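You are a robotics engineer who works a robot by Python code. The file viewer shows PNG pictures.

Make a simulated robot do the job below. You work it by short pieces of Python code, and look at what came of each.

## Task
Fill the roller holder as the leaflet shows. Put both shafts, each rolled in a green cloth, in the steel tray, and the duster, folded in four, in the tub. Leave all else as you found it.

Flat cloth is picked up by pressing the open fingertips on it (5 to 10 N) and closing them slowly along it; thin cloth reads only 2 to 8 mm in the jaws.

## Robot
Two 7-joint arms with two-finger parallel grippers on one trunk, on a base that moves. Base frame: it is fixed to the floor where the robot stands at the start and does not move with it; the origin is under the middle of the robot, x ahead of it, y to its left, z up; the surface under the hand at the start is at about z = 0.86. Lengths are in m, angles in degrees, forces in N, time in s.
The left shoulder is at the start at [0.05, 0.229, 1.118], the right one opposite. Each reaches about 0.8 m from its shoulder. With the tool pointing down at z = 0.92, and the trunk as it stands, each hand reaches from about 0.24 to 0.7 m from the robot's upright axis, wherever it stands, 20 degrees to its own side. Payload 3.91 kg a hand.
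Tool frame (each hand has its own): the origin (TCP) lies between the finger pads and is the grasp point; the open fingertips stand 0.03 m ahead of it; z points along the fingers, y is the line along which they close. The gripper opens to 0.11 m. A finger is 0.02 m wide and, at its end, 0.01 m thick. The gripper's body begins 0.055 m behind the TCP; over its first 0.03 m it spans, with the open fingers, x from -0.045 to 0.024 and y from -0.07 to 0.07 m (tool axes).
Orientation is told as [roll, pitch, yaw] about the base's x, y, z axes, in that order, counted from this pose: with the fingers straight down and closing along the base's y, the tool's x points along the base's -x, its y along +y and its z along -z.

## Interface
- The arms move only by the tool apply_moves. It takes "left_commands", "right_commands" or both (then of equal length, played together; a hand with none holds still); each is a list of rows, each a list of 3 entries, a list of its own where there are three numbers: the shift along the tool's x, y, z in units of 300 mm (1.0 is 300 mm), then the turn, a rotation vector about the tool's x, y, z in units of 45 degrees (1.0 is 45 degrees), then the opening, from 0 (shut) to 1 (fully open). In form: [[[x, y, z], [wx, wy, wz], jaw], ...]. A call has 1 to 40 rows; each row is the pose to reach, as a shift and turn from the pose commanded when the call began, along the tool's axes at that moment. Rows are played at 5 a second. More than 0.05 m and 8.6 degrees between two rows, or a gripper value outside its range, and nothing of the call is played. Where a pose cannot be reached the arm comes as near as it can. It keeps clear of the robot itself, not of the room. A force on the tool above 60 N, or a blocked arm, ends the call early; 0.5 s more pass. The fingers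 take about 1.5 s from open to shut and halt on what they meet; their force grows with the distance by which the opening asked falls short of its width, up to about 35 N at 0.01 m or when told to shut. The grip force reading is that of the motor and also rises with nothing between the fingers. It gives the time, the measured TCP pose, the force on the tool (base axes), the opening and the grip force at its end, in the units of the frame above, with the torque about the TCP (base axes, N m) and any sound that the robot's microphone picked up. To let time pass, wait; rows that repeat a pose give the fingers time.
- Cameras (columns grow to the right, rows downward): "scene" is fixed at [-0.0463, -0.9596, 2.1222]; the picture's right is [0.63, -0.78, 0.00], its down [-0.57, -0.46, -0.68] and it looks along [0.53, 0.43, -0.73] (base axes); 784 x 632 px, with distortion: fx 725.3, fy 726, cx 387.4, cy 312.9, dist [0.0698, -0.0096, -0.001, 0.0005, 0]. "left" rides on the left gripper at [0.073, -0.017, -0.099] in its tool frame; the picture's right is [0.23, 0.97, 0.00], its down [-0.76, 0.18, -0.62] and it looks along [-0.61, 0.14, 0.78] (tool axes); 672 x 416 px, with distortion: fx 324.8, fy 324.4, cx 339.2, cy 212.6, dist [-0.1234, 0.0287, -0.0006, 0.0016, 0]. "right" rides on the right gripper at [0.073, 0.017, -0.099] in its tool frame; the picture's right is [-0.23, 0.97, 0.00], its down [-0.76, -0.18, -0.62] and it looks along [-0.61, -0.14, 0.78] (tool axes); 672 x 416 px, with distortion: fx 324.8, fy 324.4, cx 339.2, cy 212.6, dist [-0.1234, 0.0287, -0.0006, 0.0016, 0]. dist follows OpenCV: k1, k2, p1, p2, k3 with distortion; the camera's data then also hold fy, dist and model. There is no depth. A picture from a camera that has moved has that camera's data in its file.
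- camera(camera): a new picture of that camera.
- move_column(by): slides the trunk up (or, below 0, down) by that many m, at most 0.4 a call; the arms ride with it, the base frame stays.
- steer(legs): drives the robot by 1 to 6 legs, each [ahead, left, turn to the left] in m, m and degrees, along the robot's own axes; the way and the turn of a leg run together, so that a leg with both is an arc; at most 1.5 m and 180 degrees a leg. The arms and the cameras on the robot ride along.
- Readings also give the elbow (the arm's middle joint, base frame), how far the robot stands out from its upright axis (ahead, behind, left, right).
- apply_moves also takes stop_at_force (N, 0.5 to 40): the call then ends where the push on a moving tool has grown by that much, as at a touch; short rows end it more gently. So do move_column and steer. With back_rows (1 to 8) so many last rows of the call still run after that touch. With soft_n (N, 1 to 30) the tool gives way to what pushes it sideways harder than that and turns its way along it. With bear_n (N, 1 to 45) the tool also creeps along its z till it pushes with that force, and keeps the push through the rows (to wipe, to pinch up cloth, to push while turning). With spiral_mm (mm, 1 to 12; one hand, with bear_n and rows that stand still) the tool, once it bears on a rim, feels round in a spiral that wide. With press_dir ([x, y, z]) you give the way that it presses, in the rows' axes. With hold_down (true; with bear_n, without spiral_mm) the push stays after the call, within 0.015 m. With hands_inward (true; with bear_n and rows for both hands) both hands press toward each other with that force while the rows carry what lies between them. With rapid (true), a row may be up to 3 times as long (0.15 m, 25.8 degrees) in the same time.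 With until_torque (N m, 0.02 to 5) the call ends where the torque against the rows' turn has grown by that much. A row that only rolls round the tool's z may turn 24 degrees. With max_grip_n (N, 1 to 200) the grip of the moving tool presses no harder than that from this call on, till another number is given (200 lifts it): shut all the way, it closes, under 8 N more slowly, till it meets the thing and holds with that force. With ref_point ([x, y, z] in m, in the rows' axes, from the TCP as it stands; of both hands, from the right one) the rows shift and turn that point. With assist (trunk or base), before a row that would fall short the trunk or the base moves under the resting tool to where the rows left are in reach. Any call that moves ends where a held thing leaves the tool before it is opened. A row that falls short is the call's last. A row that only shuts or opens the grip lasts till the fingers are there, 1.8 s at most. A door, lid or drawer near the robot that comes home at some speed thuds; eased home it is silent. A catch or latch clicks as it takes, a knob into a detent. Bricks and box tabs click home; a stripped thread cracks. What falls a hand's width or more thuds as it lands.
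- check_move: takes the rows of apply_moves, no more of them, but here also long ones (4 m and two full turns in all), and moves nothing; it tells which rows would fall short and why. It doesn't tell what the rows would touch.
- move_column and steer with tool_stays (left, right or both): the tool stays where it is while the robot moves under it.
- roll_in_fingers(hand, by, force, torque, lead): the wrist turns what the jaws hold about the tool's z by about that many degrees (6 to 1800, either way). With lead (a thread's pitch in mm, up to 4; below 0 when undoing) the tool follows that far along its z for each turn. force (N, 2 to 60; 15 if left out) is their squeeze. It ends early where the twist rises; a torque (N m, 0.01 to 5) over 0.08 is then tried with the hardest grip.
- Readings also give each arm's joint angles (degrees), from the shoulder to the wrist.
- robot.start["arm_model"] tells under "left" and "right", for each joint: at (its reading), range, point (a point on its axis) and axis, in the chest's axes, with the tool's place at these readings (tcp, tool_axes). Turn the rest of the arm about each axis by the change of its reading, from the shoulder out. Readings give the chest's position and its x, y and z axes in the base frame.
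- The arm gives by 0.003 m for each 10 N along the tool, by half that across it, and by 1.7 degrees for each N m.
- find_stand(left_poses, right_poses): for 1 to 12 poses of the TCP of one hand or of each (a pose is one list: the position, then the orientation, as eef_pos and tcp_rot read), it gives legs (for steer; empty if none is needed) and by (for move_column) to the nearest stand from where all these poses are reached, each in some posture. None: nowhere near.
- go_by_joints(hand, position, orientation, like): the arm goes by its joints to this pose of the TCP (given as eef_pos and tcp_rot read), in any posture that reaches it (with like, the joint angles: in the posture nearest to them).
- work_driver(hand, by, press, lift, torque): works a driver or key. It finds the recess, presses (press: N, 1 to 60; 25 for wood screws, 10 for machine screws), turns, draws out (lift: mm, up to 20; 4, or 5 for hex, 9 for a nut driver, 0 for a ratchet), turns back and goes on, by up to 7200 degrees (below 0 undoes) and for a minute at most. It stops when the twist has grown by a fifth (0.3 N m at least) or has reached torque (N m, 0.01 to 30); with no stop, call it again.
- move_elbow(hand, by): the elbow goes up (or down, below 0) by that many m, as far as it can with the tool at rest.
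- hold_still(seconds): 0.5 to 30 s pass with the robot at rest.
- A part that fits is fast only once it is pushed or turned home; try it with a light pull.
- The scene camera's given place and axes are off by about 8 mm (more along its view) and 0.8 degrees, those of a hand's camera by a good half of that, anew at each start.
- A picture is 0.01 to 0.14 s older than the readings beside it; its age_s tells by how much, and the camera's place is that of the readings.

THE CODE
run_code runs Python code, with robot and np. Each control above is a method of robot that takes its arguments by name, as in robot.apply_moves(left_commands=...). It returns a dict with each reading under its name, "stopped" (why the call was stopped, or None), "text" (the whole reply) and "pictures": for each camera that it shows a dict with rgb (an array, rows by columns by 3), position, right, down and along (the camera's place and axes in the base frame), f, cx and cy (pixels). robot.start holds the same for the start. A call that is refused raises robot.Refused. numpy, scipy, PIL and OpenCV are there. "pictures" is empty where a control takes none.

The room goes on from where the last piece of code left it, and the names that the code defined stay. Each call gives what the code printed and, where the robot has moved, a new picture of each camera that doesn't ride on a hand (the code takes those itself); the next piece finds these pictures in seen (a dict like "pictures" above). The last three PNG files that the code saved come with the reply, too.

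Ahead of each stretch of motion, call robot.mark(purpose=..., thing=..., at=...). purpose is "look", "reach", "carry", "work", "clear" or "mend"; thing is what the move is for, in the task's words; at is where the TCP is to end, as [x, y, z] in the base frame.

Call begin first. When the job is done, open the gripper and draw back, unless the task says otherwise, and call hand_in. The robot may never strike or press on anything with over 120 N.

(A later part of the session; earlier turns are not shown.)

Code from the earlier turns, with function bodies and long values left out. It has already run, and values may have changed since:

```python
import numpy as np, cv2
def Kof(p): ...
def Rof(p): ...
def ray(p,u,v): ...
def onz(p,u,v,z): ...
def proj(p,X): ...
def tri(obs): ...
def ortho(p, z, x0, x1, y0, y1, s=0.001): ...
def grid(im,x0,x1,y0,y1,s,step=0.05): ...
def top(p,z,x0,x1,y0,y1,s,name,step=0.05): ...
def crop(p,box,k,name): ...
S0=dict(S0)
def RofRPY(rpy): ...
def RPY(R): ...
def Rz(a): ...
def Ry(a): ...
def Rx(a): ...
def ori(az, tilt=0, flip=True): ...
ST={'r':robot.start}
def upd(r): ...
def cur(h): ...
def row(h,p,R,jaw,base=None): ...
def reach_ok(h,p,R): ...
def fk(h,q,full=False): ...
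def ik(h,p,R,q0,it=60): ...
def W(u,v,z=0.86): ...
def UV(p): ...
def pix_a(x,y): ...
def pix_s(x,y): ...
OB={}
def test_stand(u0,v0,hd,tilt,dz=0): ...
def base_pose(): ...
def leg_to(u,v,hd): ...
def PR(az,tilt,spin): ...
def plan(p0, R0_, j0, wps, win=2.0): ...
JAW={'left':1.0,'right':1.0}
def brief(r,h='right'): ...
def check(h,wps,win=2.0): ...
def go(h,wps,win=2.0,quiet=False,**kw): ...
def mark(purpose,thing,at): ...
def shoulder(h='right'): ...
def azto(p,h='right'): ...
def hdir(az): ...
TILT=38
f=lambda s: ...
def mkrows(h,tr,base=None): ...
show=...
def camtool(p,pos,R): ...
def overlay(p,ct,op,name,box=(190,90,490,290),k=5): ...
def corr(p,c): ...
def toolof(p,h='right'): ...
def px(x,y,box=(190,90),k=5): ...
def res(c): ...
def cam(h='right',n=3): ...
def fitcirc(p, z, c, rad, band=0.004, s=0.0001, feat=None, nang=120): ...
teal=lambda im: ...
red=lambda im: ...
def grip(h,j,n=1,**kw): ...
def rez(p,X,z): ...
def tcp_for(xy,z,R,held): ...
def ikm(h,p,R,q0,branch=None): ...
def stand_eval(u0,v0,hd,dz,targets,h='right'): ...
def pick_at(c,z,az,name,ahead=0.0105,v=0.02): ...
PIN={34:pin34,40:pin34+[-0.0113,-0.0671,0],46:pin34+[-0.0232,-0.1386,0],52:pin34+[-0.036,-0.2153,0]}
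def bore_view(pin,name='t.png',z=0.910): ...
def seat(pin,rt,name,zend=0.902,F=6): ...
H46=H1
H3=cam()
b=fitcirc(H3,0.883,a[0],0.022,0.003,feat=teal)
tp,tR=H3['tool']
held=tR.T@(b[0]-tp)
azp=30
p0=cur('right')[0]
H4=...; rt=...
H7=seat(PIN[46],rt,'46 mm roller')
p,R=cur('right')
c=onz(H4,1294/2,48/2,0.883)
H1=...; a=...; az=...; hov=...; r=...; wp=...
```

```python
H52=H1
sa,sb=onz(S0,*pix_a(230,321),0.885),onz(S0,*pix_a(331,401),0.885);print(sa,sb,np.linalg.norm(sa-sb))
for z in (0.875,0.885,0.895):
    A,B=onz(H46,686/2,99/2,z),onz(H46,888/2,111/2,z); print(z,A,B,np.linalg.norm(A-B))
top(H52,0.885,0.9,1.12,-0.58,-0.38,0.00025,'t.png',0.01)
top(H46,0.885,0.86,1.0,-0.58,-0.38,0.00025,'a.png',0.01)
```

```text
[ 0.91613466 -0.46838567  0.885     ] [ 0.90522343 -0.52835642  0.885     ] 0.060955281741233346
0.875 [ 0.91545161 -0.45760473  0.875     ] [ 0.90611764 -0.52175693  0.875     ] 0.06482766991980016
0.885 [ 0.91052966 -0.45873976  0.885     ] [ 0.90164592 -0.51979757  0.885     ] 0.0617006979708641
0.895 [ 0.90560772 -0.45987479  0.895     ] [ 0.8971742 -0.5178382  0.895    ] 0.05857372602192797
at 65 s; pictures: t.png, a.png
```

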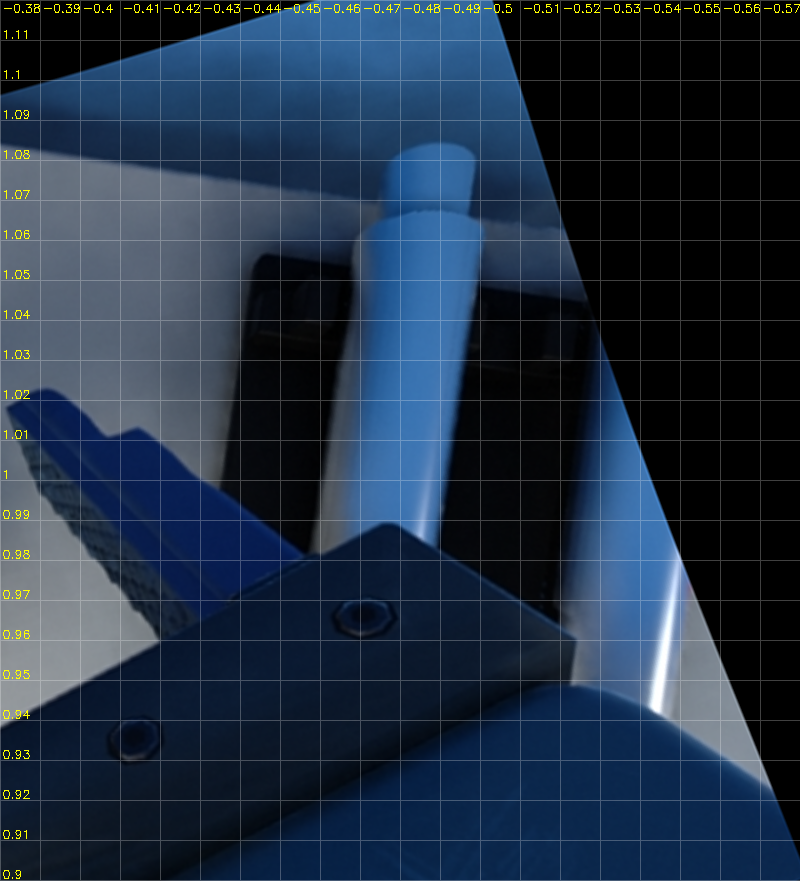

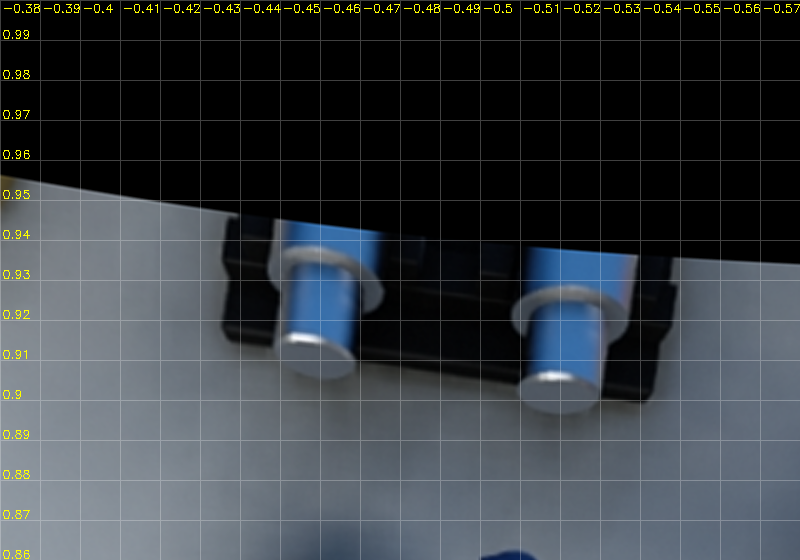

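```python
r=pick_at(np.array([0.9808,-0.3469]),0.893,az,'52 mm roller')
H3=cam()
b=fitcirc(H3,0.883,[0.9808,-0.3469],0.0073,0.0015); tp,tR=H3['tool']; held=tR.T@(b[0]-tp); print(b,held, fitcirc(H3,0.883,[0.9808,-0.3469],0.025,0.002))
top(H3,0.883,b[0][0]-0.03,b[0][0]+0.03,b[0][1]-0.03,b[0][1]+0.03,0.0001,'a.png',0.005)
PIN[52]=PIN[46]+[-0.0126,-0.0766,0]
azp=28; R=PR(azp,TILT,180); hov=tcp_for(PIN[52],0.958,R,held)+[0.0005,0.0005,0]
p0=cur('right')[0]
wp=[dict(p=p0+[-0.015,-0.012,0.06],v=0.03),
    dict(p=[0.84,-0.36,0.975],R=R),dict(p=hov+[0,-0.005,0.012],v=0.035),dict(p=hov,v=0.012)]
r=check('right',wp)
if 'every row' in r['text'] and 0.048<ST['r']['right_opening']<0.054:
    mark('carry','52 mm roller',hov)
    go('right',wp,win=2)
    H4,rt=bore_view(PIN[52])
```

```text
t 67.6 stop=None | right pos [0.9721, -0.3508, 0.8927] rot [-0.1, 38.3, -151.9] F [-1.8, -0.4, 0.7] T [-0.02, -0.1, -0.03] open 0.0515 grip 35.0 q [69.8, 105.7, -79.2, 74.5, -96.8, 46.9, 23.5] elbow [0.644, -0.6038, 1.076]
left_mean force: [-0.28, -0.69, 0.11]
right_mean force: [-0.81, -0.12, 1.0]
right joints allow a turn about the tool's z of: [150.0, -190.0]
(array([ 0.98057888, -0.34670753,  0.883     ]), np.float64(0.007523937435821758), 0.7833333333333333) [ 0.00191739 -0.0002852   0.01409989] (array([ 0.98063418, -0.34662006,  0.883     ]), np.float64(0.025169408569843902), 0.8083333333333333)
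11 rows: every row is in reach
t 70.2 stop=None | right pos [0.8072, -0.286, 0.9572] rot [0.2, 38.0, -152.2] F [-0.9, 0.0, -3.0] T [-0.04, 0.0, -0.03] open 0.0515 grip 35.1 q [68.6, 112.1, -64.5, 113.0, -111.7, 69.2, 56.8] elbow [0.627, -0.631, 1.0941]
right joints allow a turn about the tool's z of: [120.0, -230.0]
held axis [ 0.81582996 -0.28209376  0.94748386]
at 70 s; pictures: scene, a.png, t.png, h.png
```

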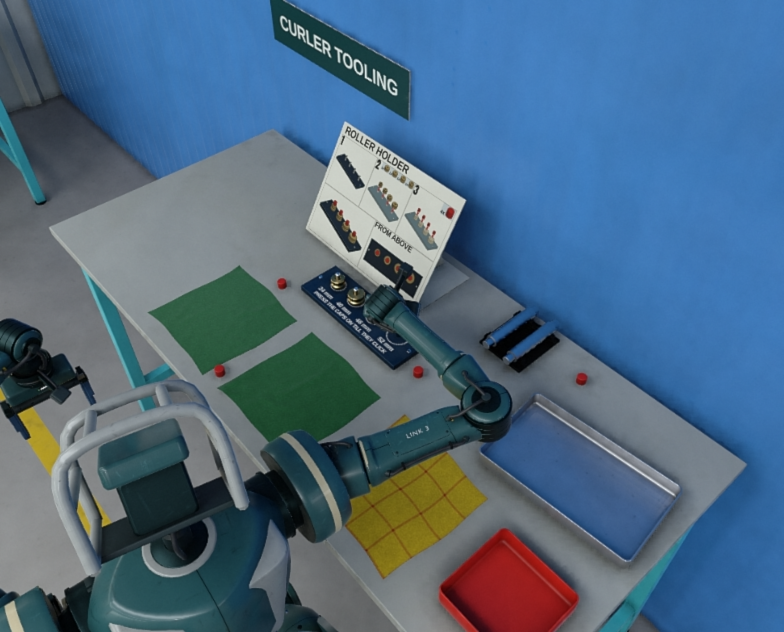

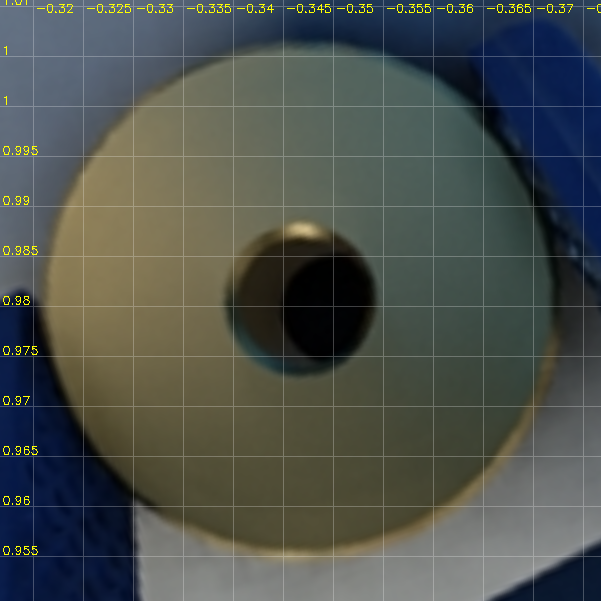

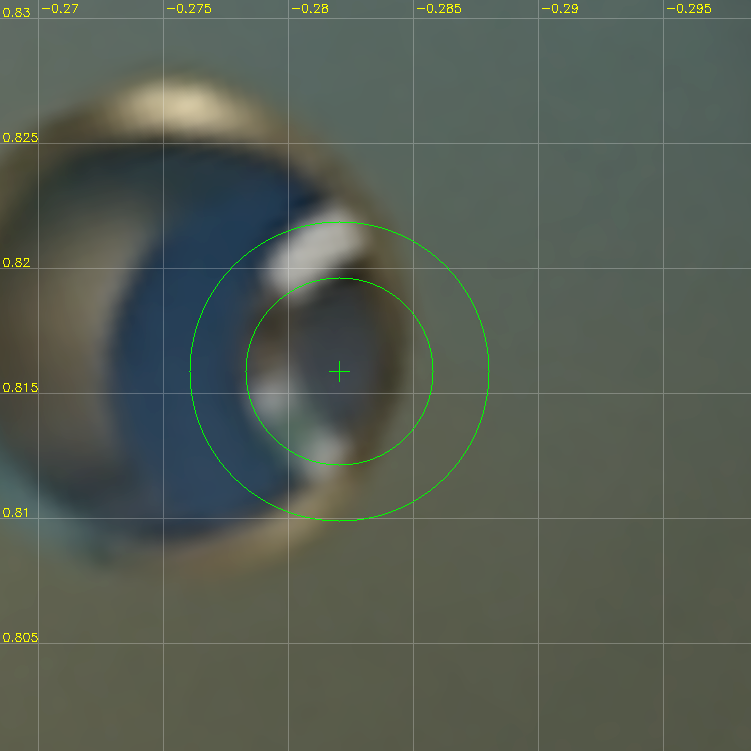

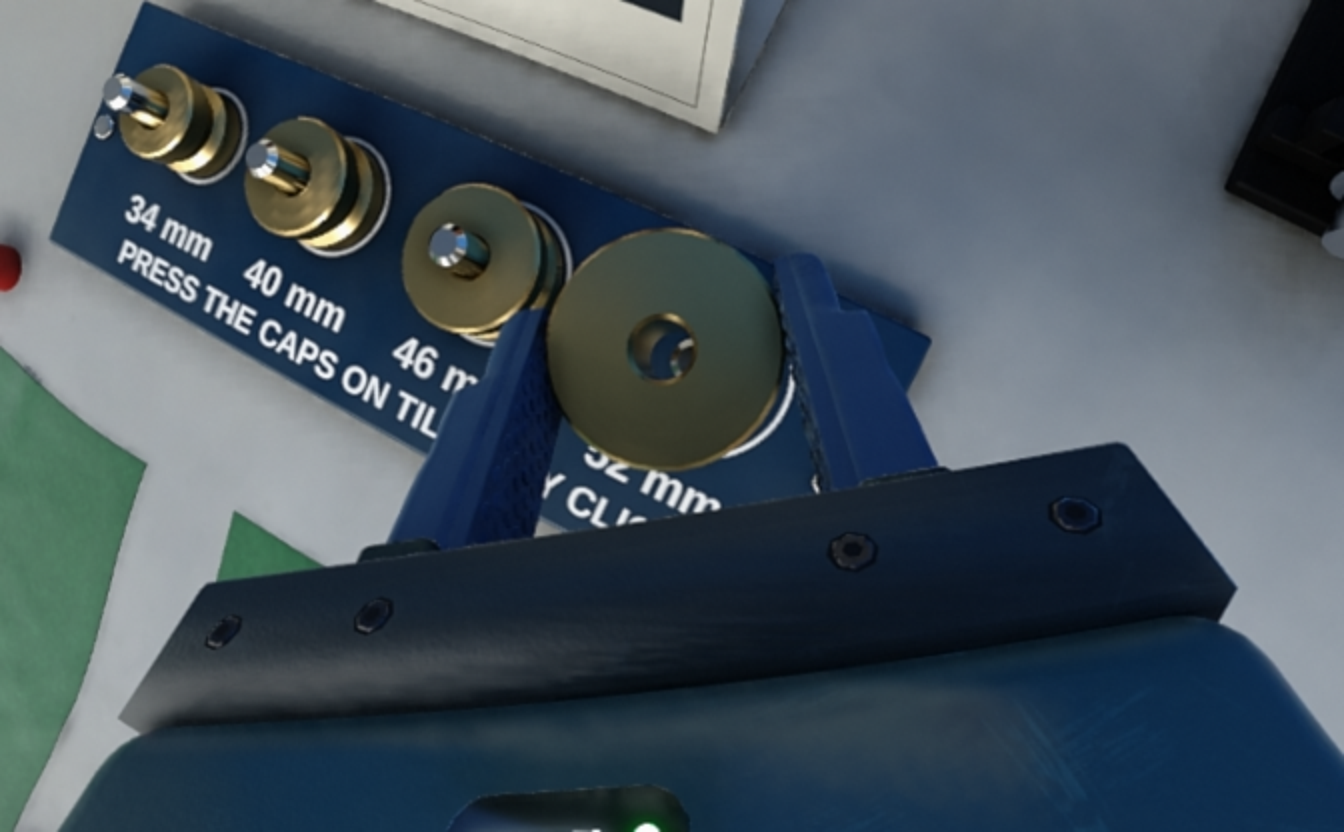

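```python
PIN[52]=np.array([0.8162,-0.2839,0.91])
H7=seat(PIN[52],rt,'52 mm roller'); show(H7,'a.png'); HS52=H7
p,R=cur('right')
c=OB['cB']+[-0.004,0.011,0]
if p[2]<0.912 and ST['r']['stopped']:
    az=24
    hov=np.r_[c[:2],0.945]-0.012*hdir(az)
    wp=[dict(p=p+[0,0,0.052]-0.018*hdir(28),v=0.03),
        dict(p=hov+[0,0,0.012],R=PR(az,TILT,180),j=0.048/0.11,v=0.035),dict(p=hov,v=0.02)]
    r=check('right',wp)
    if 'every row' in r['text']:
        mark('clear','52 mm roller',p+[0,0,0.052]); grip('right',0.068/0.11)
        mark('reach','red cap',np.r_[c[:2],0.893]); go('right',wp,win=2)
        H1=cam(); show(H1)
        top(H1,0.88,c[0]-0.03,c[0]+0.03,c[1]-0.03,c[1]+0.03,0.0001,'t.png',0.005)
```

```text
t 73.4 stop=stopped in row 13 (right hand): the force on the tool changed by as much as was asked; the commanded pose now lies on the row's line, as far along as the tool got | right pos [0.807, -0.2887, 0.9084] rot [0.1, 38.1, -152.3] F [-0.4, 0.2, -1.3] T [-0.03, -0.03, -0.03] open 0.0515 grip 34.7 q [65.9, 112.6, -72.0, 114.2, -117.1, 60.9, 62.3] elbow [0.627, -0.6311, 1.096]
right joints allow a turn about the tool's z of: [110.0, -290.0]
stopped in row 13 (right hand): the force on the tool changed by as much as was asked; the commanded pose now lies on the row's line, as far along as the tool got
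8 rows: every row is in reach
t 74.0 stop=None | right pos [0.8072, -0.2887, 0.9086] rot [0.1, 38.1, -152.3] F [-1.0, 0.3, 0.9] T [-0.06, -0.04, -0.05] open 0.0684 grip 0.0 q [65.9, 112.6, -72.0, 114.2, -117.1, 60.8, 62.3] elbow [0.627, -0.6311, 1.096]
left_mean force: [0.02, -0.37, 0.25]
right_mean force: [-0.57, 0.26, 0.03]
right joints allow a turn about the tool's z of: [110.0, -290.0]
t 76.2 stop=None | right pos [0.7507, -0.3863, 0.9449] rot [0.4, 38.0, -155.7] F [-0.6, 0.2, 0.8] T [-0.04, 0.0, -0.03] open 0.047 grip 0.1 q [72.1, 134.6, -72.9, 131.4, -110.4, 62.8, 59.8] elbow [0.5448, -0.7161, 1.1181]
right joints allow a turn about the tool's z of: [120.0, -240.0]
at 76 s; pictures: scene, a.png, h.png, t.png
```

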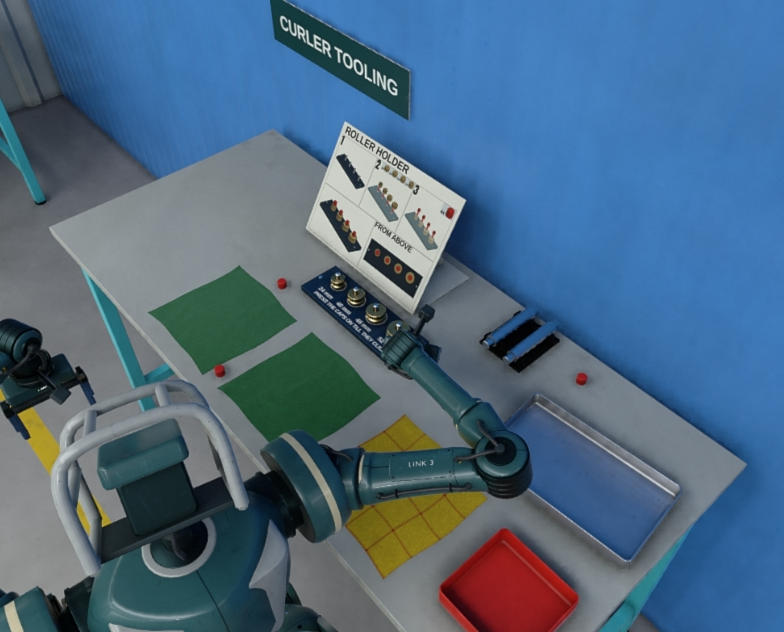

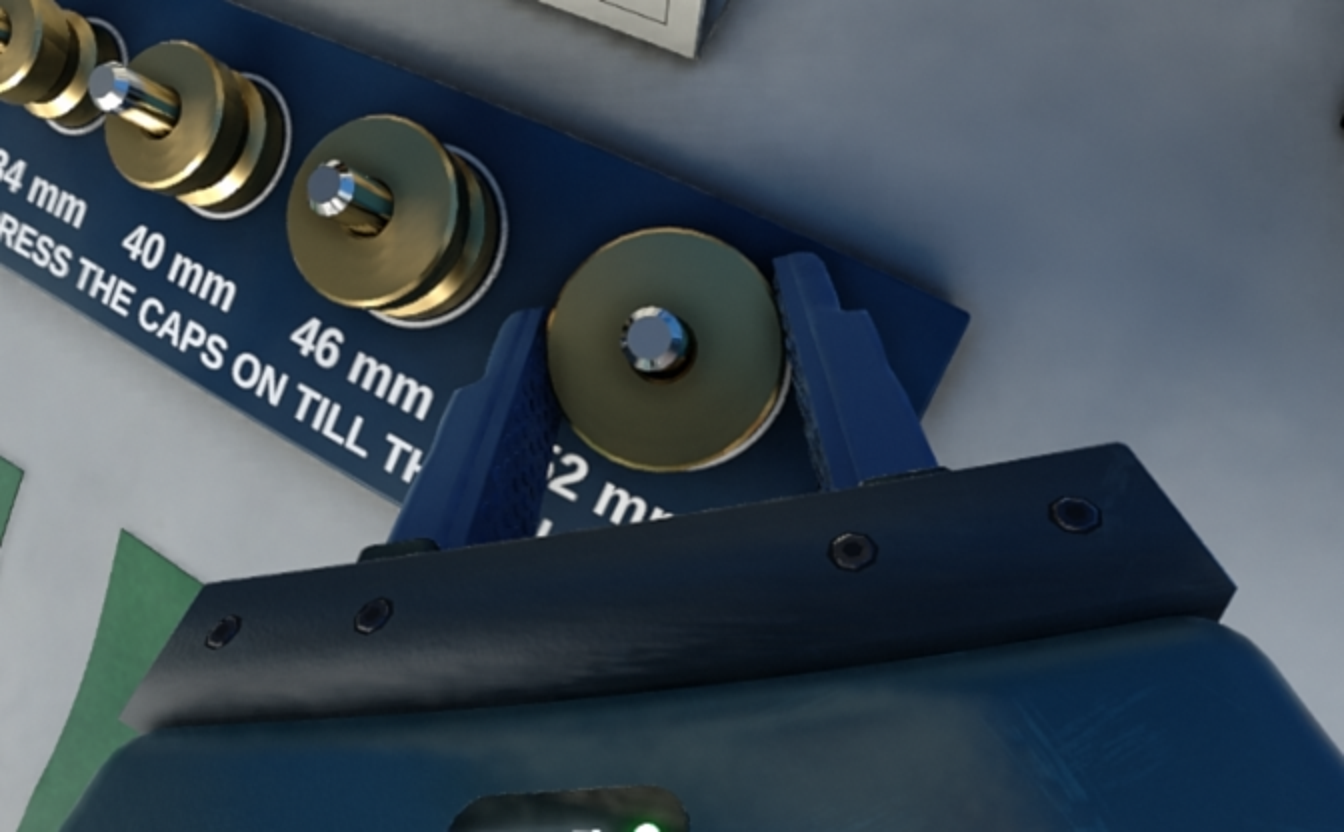

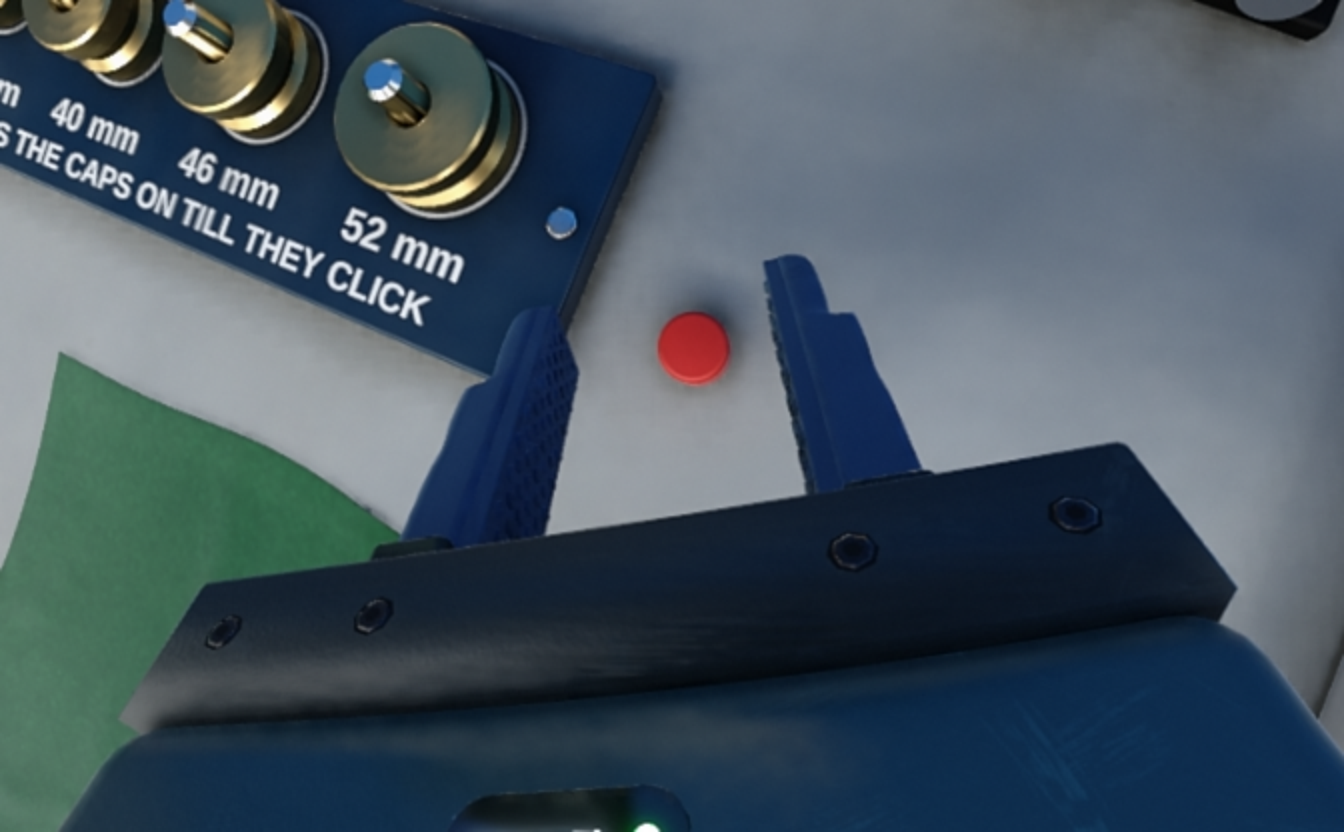

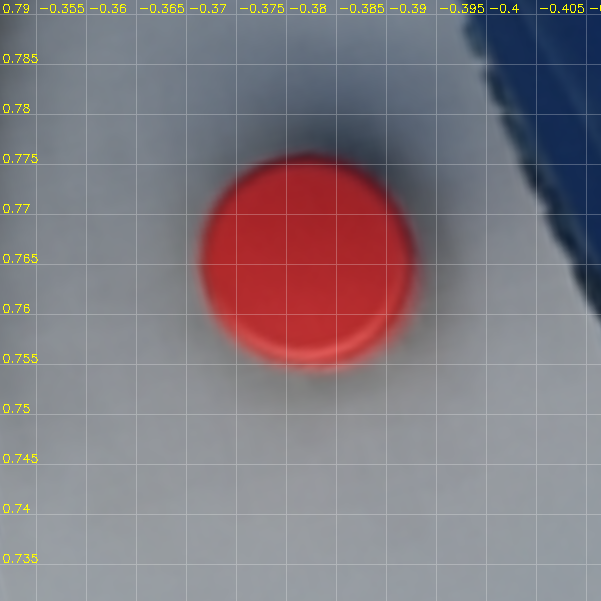

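```python
h2=lambda x,y:((x+.5)/2-.5,(y+.5)/2-.5)
print('pin52 top',tri([(HS52,*h2(653,339)),(H1,*h2(383,77))]))
print('pin46 top',tri([(HS52,*h2(325,187)),(H1,*h2(178,15)),(H4,*h2(447,243))]))
print('r52 top',tri([(HS52,*h2(665,347)),(H1,*h2(413,106))]))
print('plate corner top',tri([(HS52,*h2(969,315)),(H1,*h2(654,73)),(H4,*h2(930,341))]))
print('cloth corner',tri([(HS52,*h2(121,529)),(H1,*h2(61,352)),(H4,*h2(233,512))]))
print('plate edge',onz(H1,*h2(662,95),0.858),onz(H1,*h2(570,330),0.858))
a=fitcirc(H1,0.878,[0.7655,-0.382],0.0105,0.002,feat=red);print(a)
```

```text
pin52 top (array([ 0.8167132 , -0.28561476,  0.91425946]), [array([-0.3,  0.3]), array([ 0.2, -0.2])])
pin46 top (array([ 0.8282521 , -0.20743862,  0.91398896]), [array([0.8, 0.3]), array([ 0.1, -0.5]), array([-0.7,  0.2])])
r52 top (array([ 0.81653302, -0.28489334,  0.89662993]), [array([-0.7,  0.6]), array([ 0.5, -0.5])])
plate corner top (array([ 0.84622642, -0.34892181,  0.87614124]), [array([0.1, 0.5]), array([-0.3,  0.4]), array([ 0.3, -0.7])])
cloth corner (array([ 0.70562739, -0.11310972,  0.85988835]), [array([0.4, 0.2]), array([-0.8,  0.3]), array([ 0.4, -0.6])])
plate edge [ 0.8480358  -0.34827187  0.858     ] [ 0.76307772 -0.33682852  0.858     ]
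(array([ 0.7652075 , -0.38187564,  0.878     ]), np.float64(0.010743365789630335), 0.9333333333333333)
at 76 s; pictures: none, as the robot has not moved
```

```python
def pick_at(c,z,az,name,ahead=0.0105,v=0.02,j=None,**kw):
    g=np.r_[c[:2],z]-ahead*hdir(az); mark('reach',name,g)
    tp=cam(n=1)['tool'][0]; d=cur('right')[0]-tp; d[2]=0
    p=cur('right')[0]; R=PR(az,TILT,180)
    go('right',[dict(p=np.r_[(g+d)[:2],(p[2]+z)/2],R=R,v=v,j=JAW['right'] if j is None else j),dict(p=g+d,v=v*0.75)],quiet=True)
    return grip('right',0,**kw)
r=pick_at(a[0],0.8935,az,'red cap',j=0.038/0.11)
H3=cam()
def capheld(H,z=None):
    tp,tR=H['tool']; z=z or 0.878
    c=tp+tR@np.array([0,0,0.018]); c=rez(H,c,z)
    b=fitcirc(H,z,c,0.0105,0.004,feat=red); b=fitcirc(H,z,b[0],0.0105,0.0015,feat=red); print('cap',b)
    return tR.T@(b[0]-tp)
held=capheld(H3); print(held); zg=H3['tool'][0][2]
top(H3,0.878,a[0][0]-0.02,a[0][0]+0.02,a[0][1]-0.02,a[0][1]+0.02,0.00006,'a.png',0.005)
azp=27; R=PR(azp,TILT,180); hov=tcp_for(PIN[52],0.958,R,held)-0.024*hdir(azp)
p0=cur('right')[0]
wp=[dict(p=p0+[0,0.003,0.06],v=0.03),dict(p=hov+[-0.005,-0.02,0.006],R=R,v=0.035),dict(p=hov,v=0.015)]
r=check('right',wp)
if 'every row' in r['text'] and 0.017<ST['r']['right_opening']<0.023:
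    mark('carry','red cap',hov)
    go('right',wp,win=2)
    H4=cam(); show(H4); pin=PIN[52]
    top(H4,0.914,pin[0]-0.04,pin[0]+0.03,pin[1]-0.035,pin[1]+0.035,0.00007,'t.png',0.005)
```

```text
t 78.5 stop=None | right pos [0.7552, -0.385, 0.8937] rot [-0.2, 37.9, -156.0] F [-0.9, 0.5, 0.9] T [-0.07, -0.04, -0.06] open 0.0209 grip 35.2 q [72.2, 132.4, -83.9, 131.1, -120.6, 56.2, 65.7] elbow [0.5548, -0.711, 1.111]
left_mean force: [0.2, -0.17, 0.17]
right_mean force: [-0.83, 0.43, 0.96]
right joints allow a turn about the tool's z of: [120.0, -300.0]
cap (array([ 0.76555487, -0.38115838,  0.878     ]), np.float64(0.010793555679668672), 0.675)
[-7.46648956e-04  7.07311366e-06  1.96855200e-02]
8 rows: every row is in reach
t 80.6 stop=None | right pos [0.7849, -0.3008, 0.9578] rot [0.2, 38.1, -152.9] F [-1.1, 0.2, 0.9] T [-0.05, -0.05, -0.06] open 0.0209 grip 35.5 q [67.2, 116.3, -64.1, 119.0, -111.4, 68.9, 60.5] elbow [0.6149, -0.6468, 1.1039]
right joints allow a turn about the tool's z of: [110.0, -240.0]
at 81 s; pictures: scene, a.png, h.png, t.png
```

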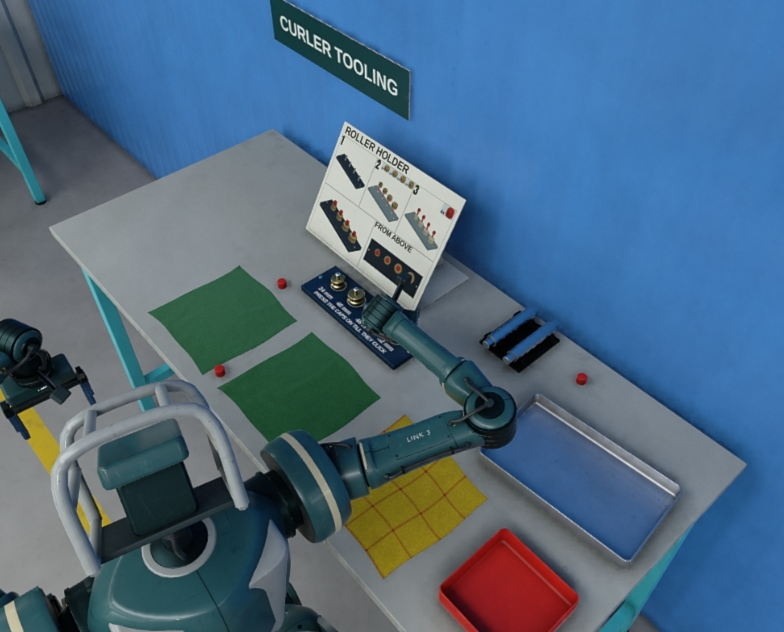

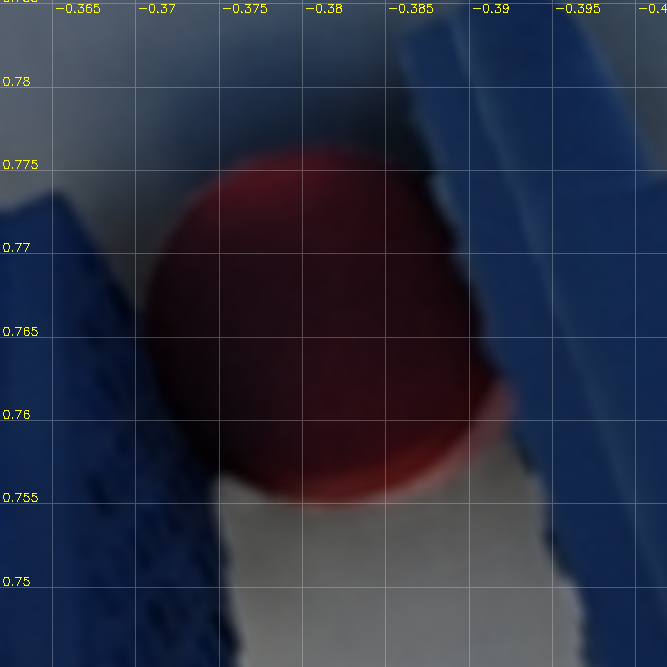

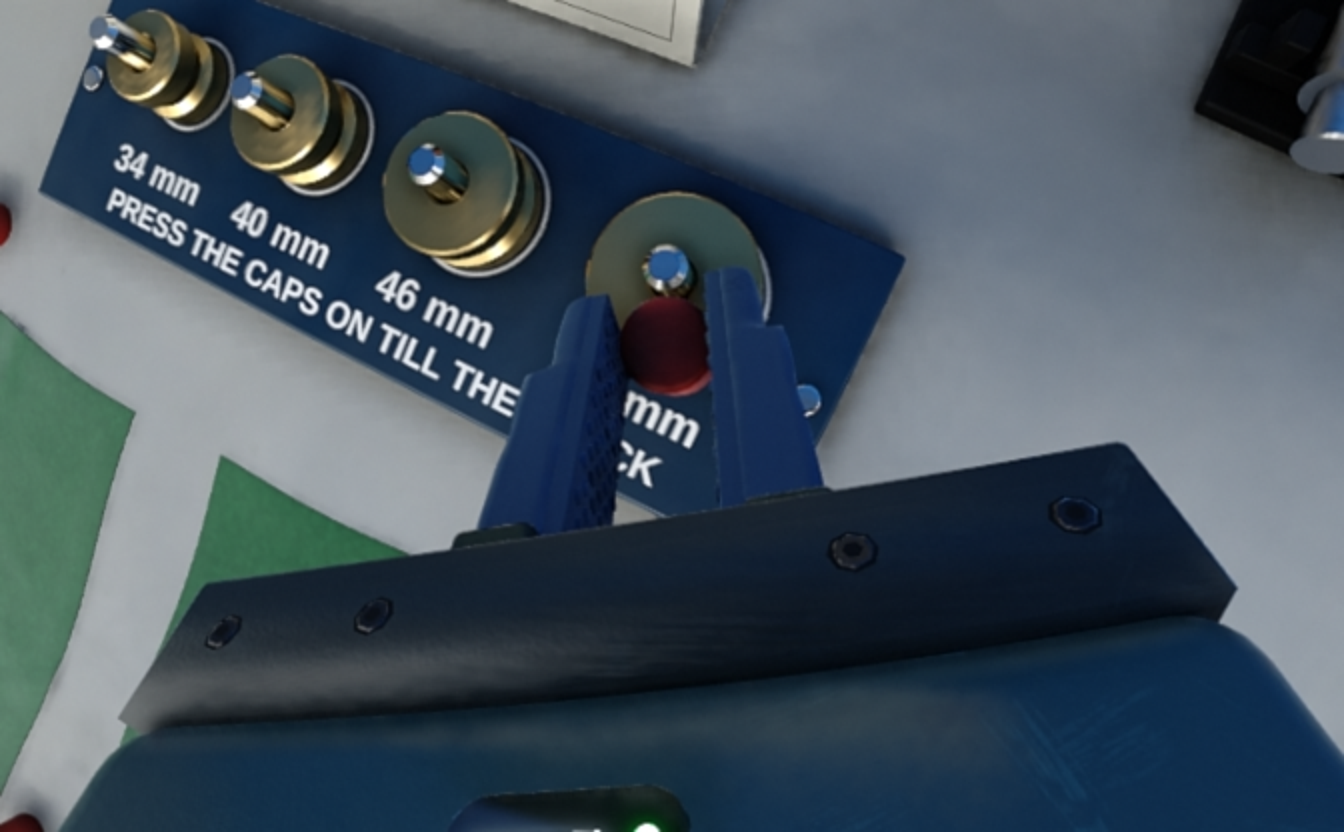

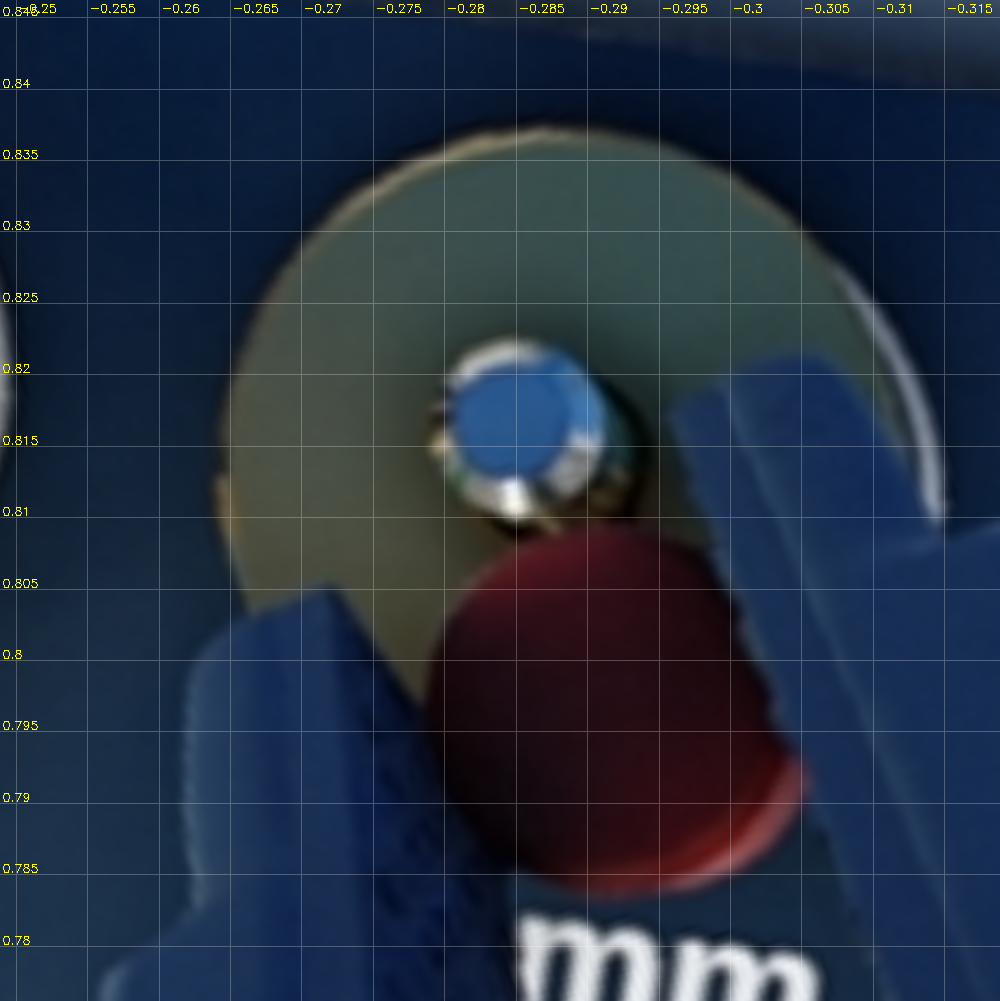

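```python
PIN[52]=np.array([0.8166,-0.2847,0.914])
def over(pin,H,z):
    tp,tR=H['tool']; rt=tp+tR@held; p,R=cur('right'); d=np.r_[pin[:2]-rt[:2],0]
    go('right',[dict(p=[p[0]+d[0],p[1]+d[1],z],v=0.015)],win=1.5,quiet=True)
    H=cam(); tp,tR=H['tool']; rt=tp+tR@held; print('left over',(pin-rt)[:2]*1000); return H,rt
def press(pin,rt,F=28,zend=0.920):
    p,R=cur('right'); d=np.r_[pin[:2]-rt[:2],0]
    mark('work','red cap',[p[0]+d[0],p[1]+d[1],0.933])
    return go('right',[dict(p=p+d+[0,0,-0.003],v=0.004),dict(p=[p[0]+d[0],p[1]+d[1],zend],v=0.003)],win=1,stop_at_force=F)
H5,rt=over(PIN[52],H4,0.955)
r=press(PIN[52],rt)
H7=cam(); show(H7); print(H7['tool'][0])
```

```text
left over [-0.34093547 -1.07991523]
t 85.0 stop=stopped in row 13 (right hand): the force on the tool changed by as much as was asked; the commanded pose now lies on the row's line, as far along as the tool got | right pos [0.8058, -0.2897, 0.9373] rot [-0.1, 39.3, -153.2] F [-2.2, -1.8, 6.1] T [0.01, -0.01, -0.09] open 0.0209 grip 35.1 q [65.0, 113.6, -66.8, 114.8, -114.9, 63.9, 61.6] elbow [0.6238, -0.635, 1.1023]
right joints allow a turn about the tool's z of: [110.0, -240.0]
heard: snap
stopped in row 13 (right hand): the force on the tool changed by as much as was asked; the commanded pose now lies on the row's line, as far along as the tool got
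[ 0.80552457 -0.29074401  0.9375811 ]
at 85 s; pictures: scene, h.png
```

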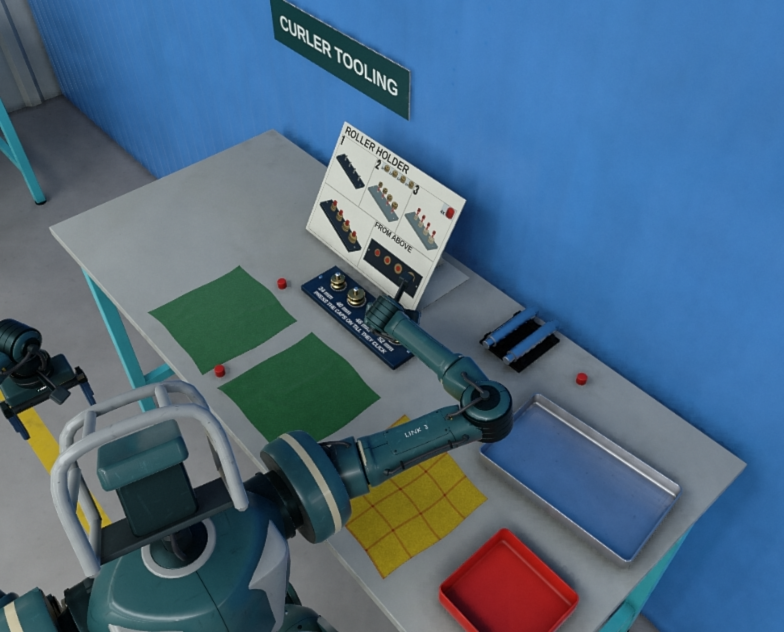

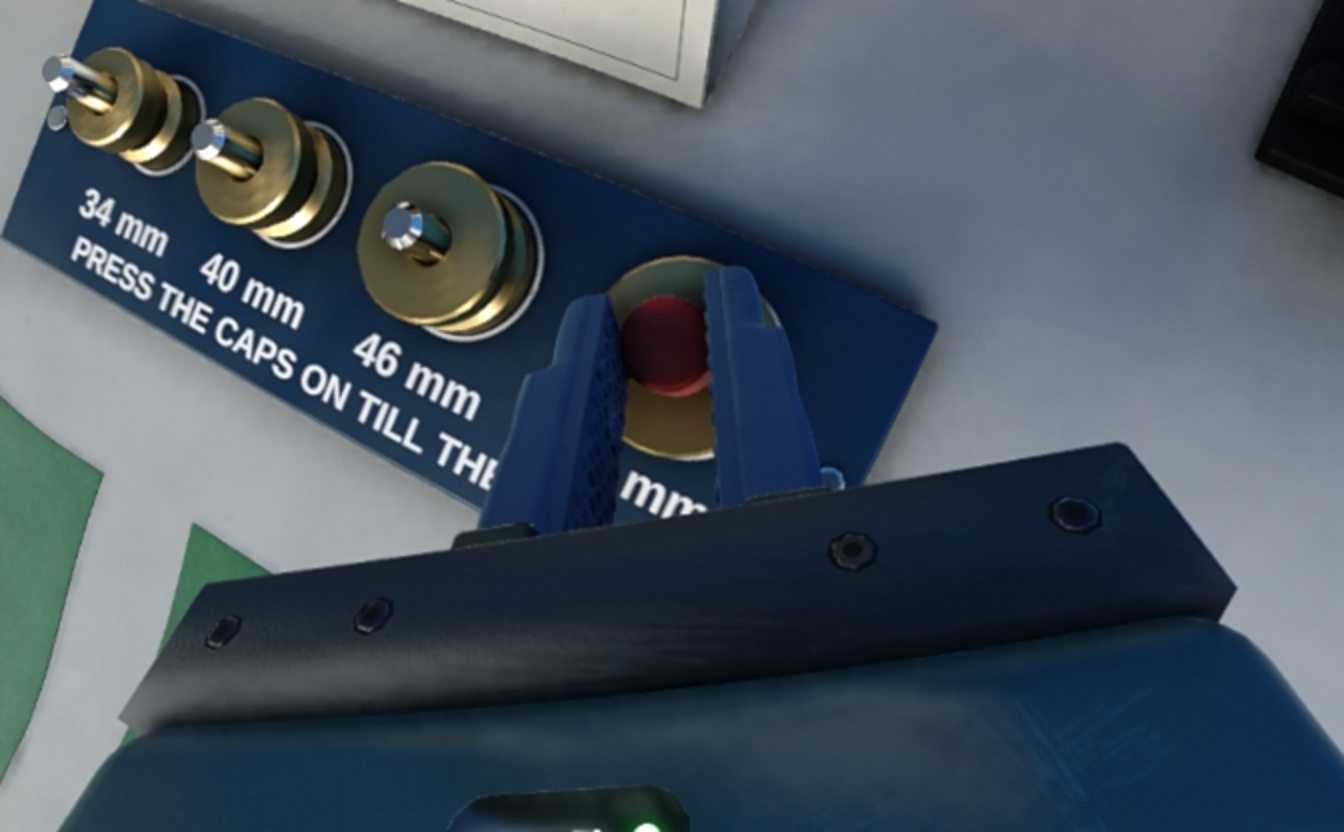

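```python
def pull(dz=0.0025):
    p,R=cur('right'); rows=[row('right',p+[0,0,dz*s],R,0) for s in (0.5,1,1,1)]
    r=upd(robot.apply_moves(right_commands=rows)); brief(r); print('rose mm',(cur('right')[0]-p)*1000); return r
mark('work','red cap',cur('right')[0])
r=pull(0.0025)
```

```text
t 86.0 stop=None | right pos [0.8062, -0.2895, 0.9376] rot [-0.1, 38.2, -153.2] F [-2.9, -1.8, 0.5] T [0.1, -0.02, -0.09] open 0.0209 grip 35.9 q [64.9, 113.2, -66.1, 114.1, -113.5, 64.8, 60.6] elbow [0.625, -0.633, 1.1019]
left_mean force: [-0.11, -0.08, -0.21]
right_mean force: [-2.89, -1.73, 0.5]
right joints allow a turn about the tool's z of: [110.0, -240.0]
rose mm [0.4 0.2 0.3]
at 86 s; pictures: scene
```

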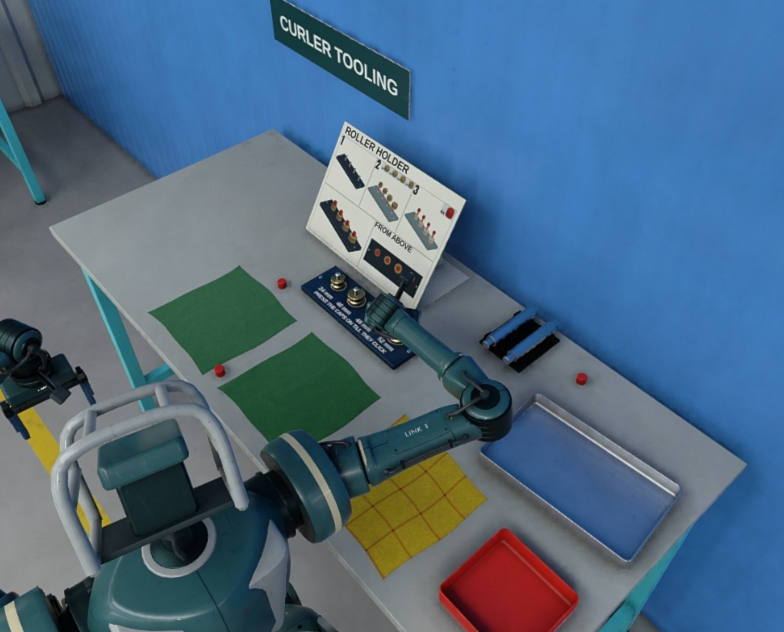

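```python
r=pull(0.002)
```

```text
t 86.9 stop=None | right pos [0.8063, -0.2895, 0.9376] rot [-0.2, 37.9, -153.3] F [-2.9, -2.1, -2.7] T [0.13, 0.08, -0.04] open 0.0209 grip 35.1 q [64.9, 113.2, -66.0, 114.0, -113.1, 65.0, 60.3] elbow [0.6251, -0.6329, 1.1011]
left_mean force: [-0.11, -0.13, -0.19]
right_mean force: [-3.09, -1.75, -2.89]
right joints allow a turn about the tool's z of: [110.0, -240.0]
rose mm [0.1 0.  0. ]
at 87 s; pictures: scene
```

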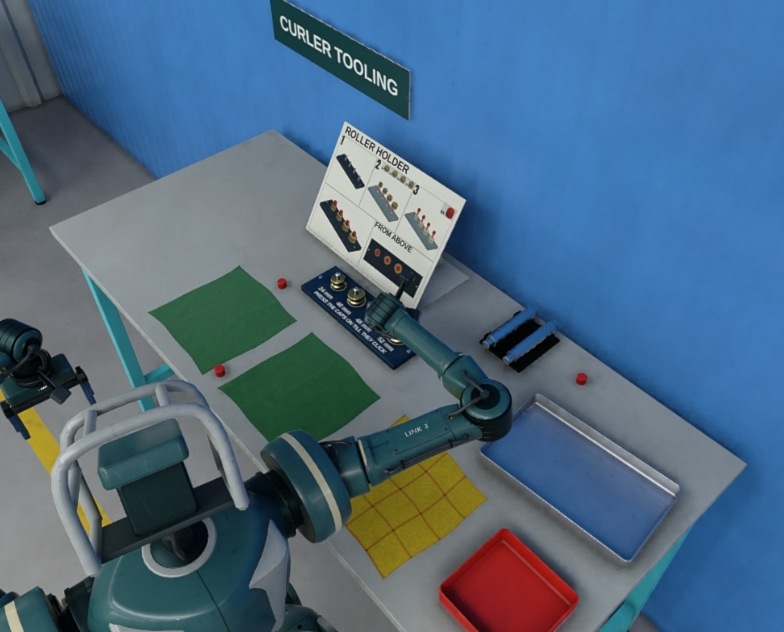

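```python
mark('clear','red cap',cur('right')[0]+[0,0,0.04]); grip('right',0.04/0.11)
p,R=cur('right')
c=OB['cC']+[0.002,0.012,0]; az=-10
hov=np.r_[c[:2],0.945]-0.012*hdir(az)
wp=[dict(p=p+[0,0,0.04]-0.012*hdir(28),v=0.03,j=0.045/0.11),
    dict(p=[0.88,-0.5,0.985],R=PR(6,TILT,180)),
    dict(p=hov+[-0.005,0.01,0.022],R=PR(az,TILT,180)),dict(p=hov,v=0.02)]
r=check('right',wp)
if 'every row' in r['text']:
    mark('reach','red cap',np.r_[c[:2],0.893]); go('right',wp,win=2)
    H1=cam(); show(H1); HC=H1
    a=fitcirc(H1,0.878,c,0.0105,0.007,feat=red);a=fitcirc(H1,0.878,a[0],0.0105,0.002,feat=red);print(a)
    top(H1,0.878,c[0]-0.03,c[0]+0.03,c[1]-0.03,c[1]+0.03,0.0001,'t.png',0.005)
    crop(cam('scene',4),(290,250,450,380),6,'a.png')
```

```text
t 88.1 stop=None | right pos [0.8063, -0.2897, 0.9377] rot [-0.5, 38.0, -153.5] F [-0.8, 0.0, 0.7] T [-0.01, -0.04, -0.02] open 0.04 grip 0.0 q [65.0, 113.4, -66.1, 114.0, -113.1, 64.6, 60.4] elbow [0.6239, -0.633, 1.1019]
left_mean force: [-0.13, -0.15, -0.15]
right_mean force: [-1.02, -0.16, 0.67]
right joints allow a turn about the tool's z of: [110.0, -240.0]
15 rows: every row is in reach
t 91.6 stop=None | right pos [0.9628, -0.664, 0.9503] rot [0.4, 38.2, 170.4] F [-0.8, 1.1, 0.6] T [-0.1, -0.03, -0.07] open 0.0443 grip 0.1 q [75.7, 132.2, -82.9, 72.6, -100.0, 56.3, 33.3] elbow [0.5548, -0.7131, 1.0989]
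right joints allow a turn about the tool's z of: [140.0, -200.0]
(array([ 0.97691183, -0.66364765,  0.878     ]), np.float64(0.010858516221690555), 0.925)
at 92 s; pictures: scene, h.png, t.png, a.png
```

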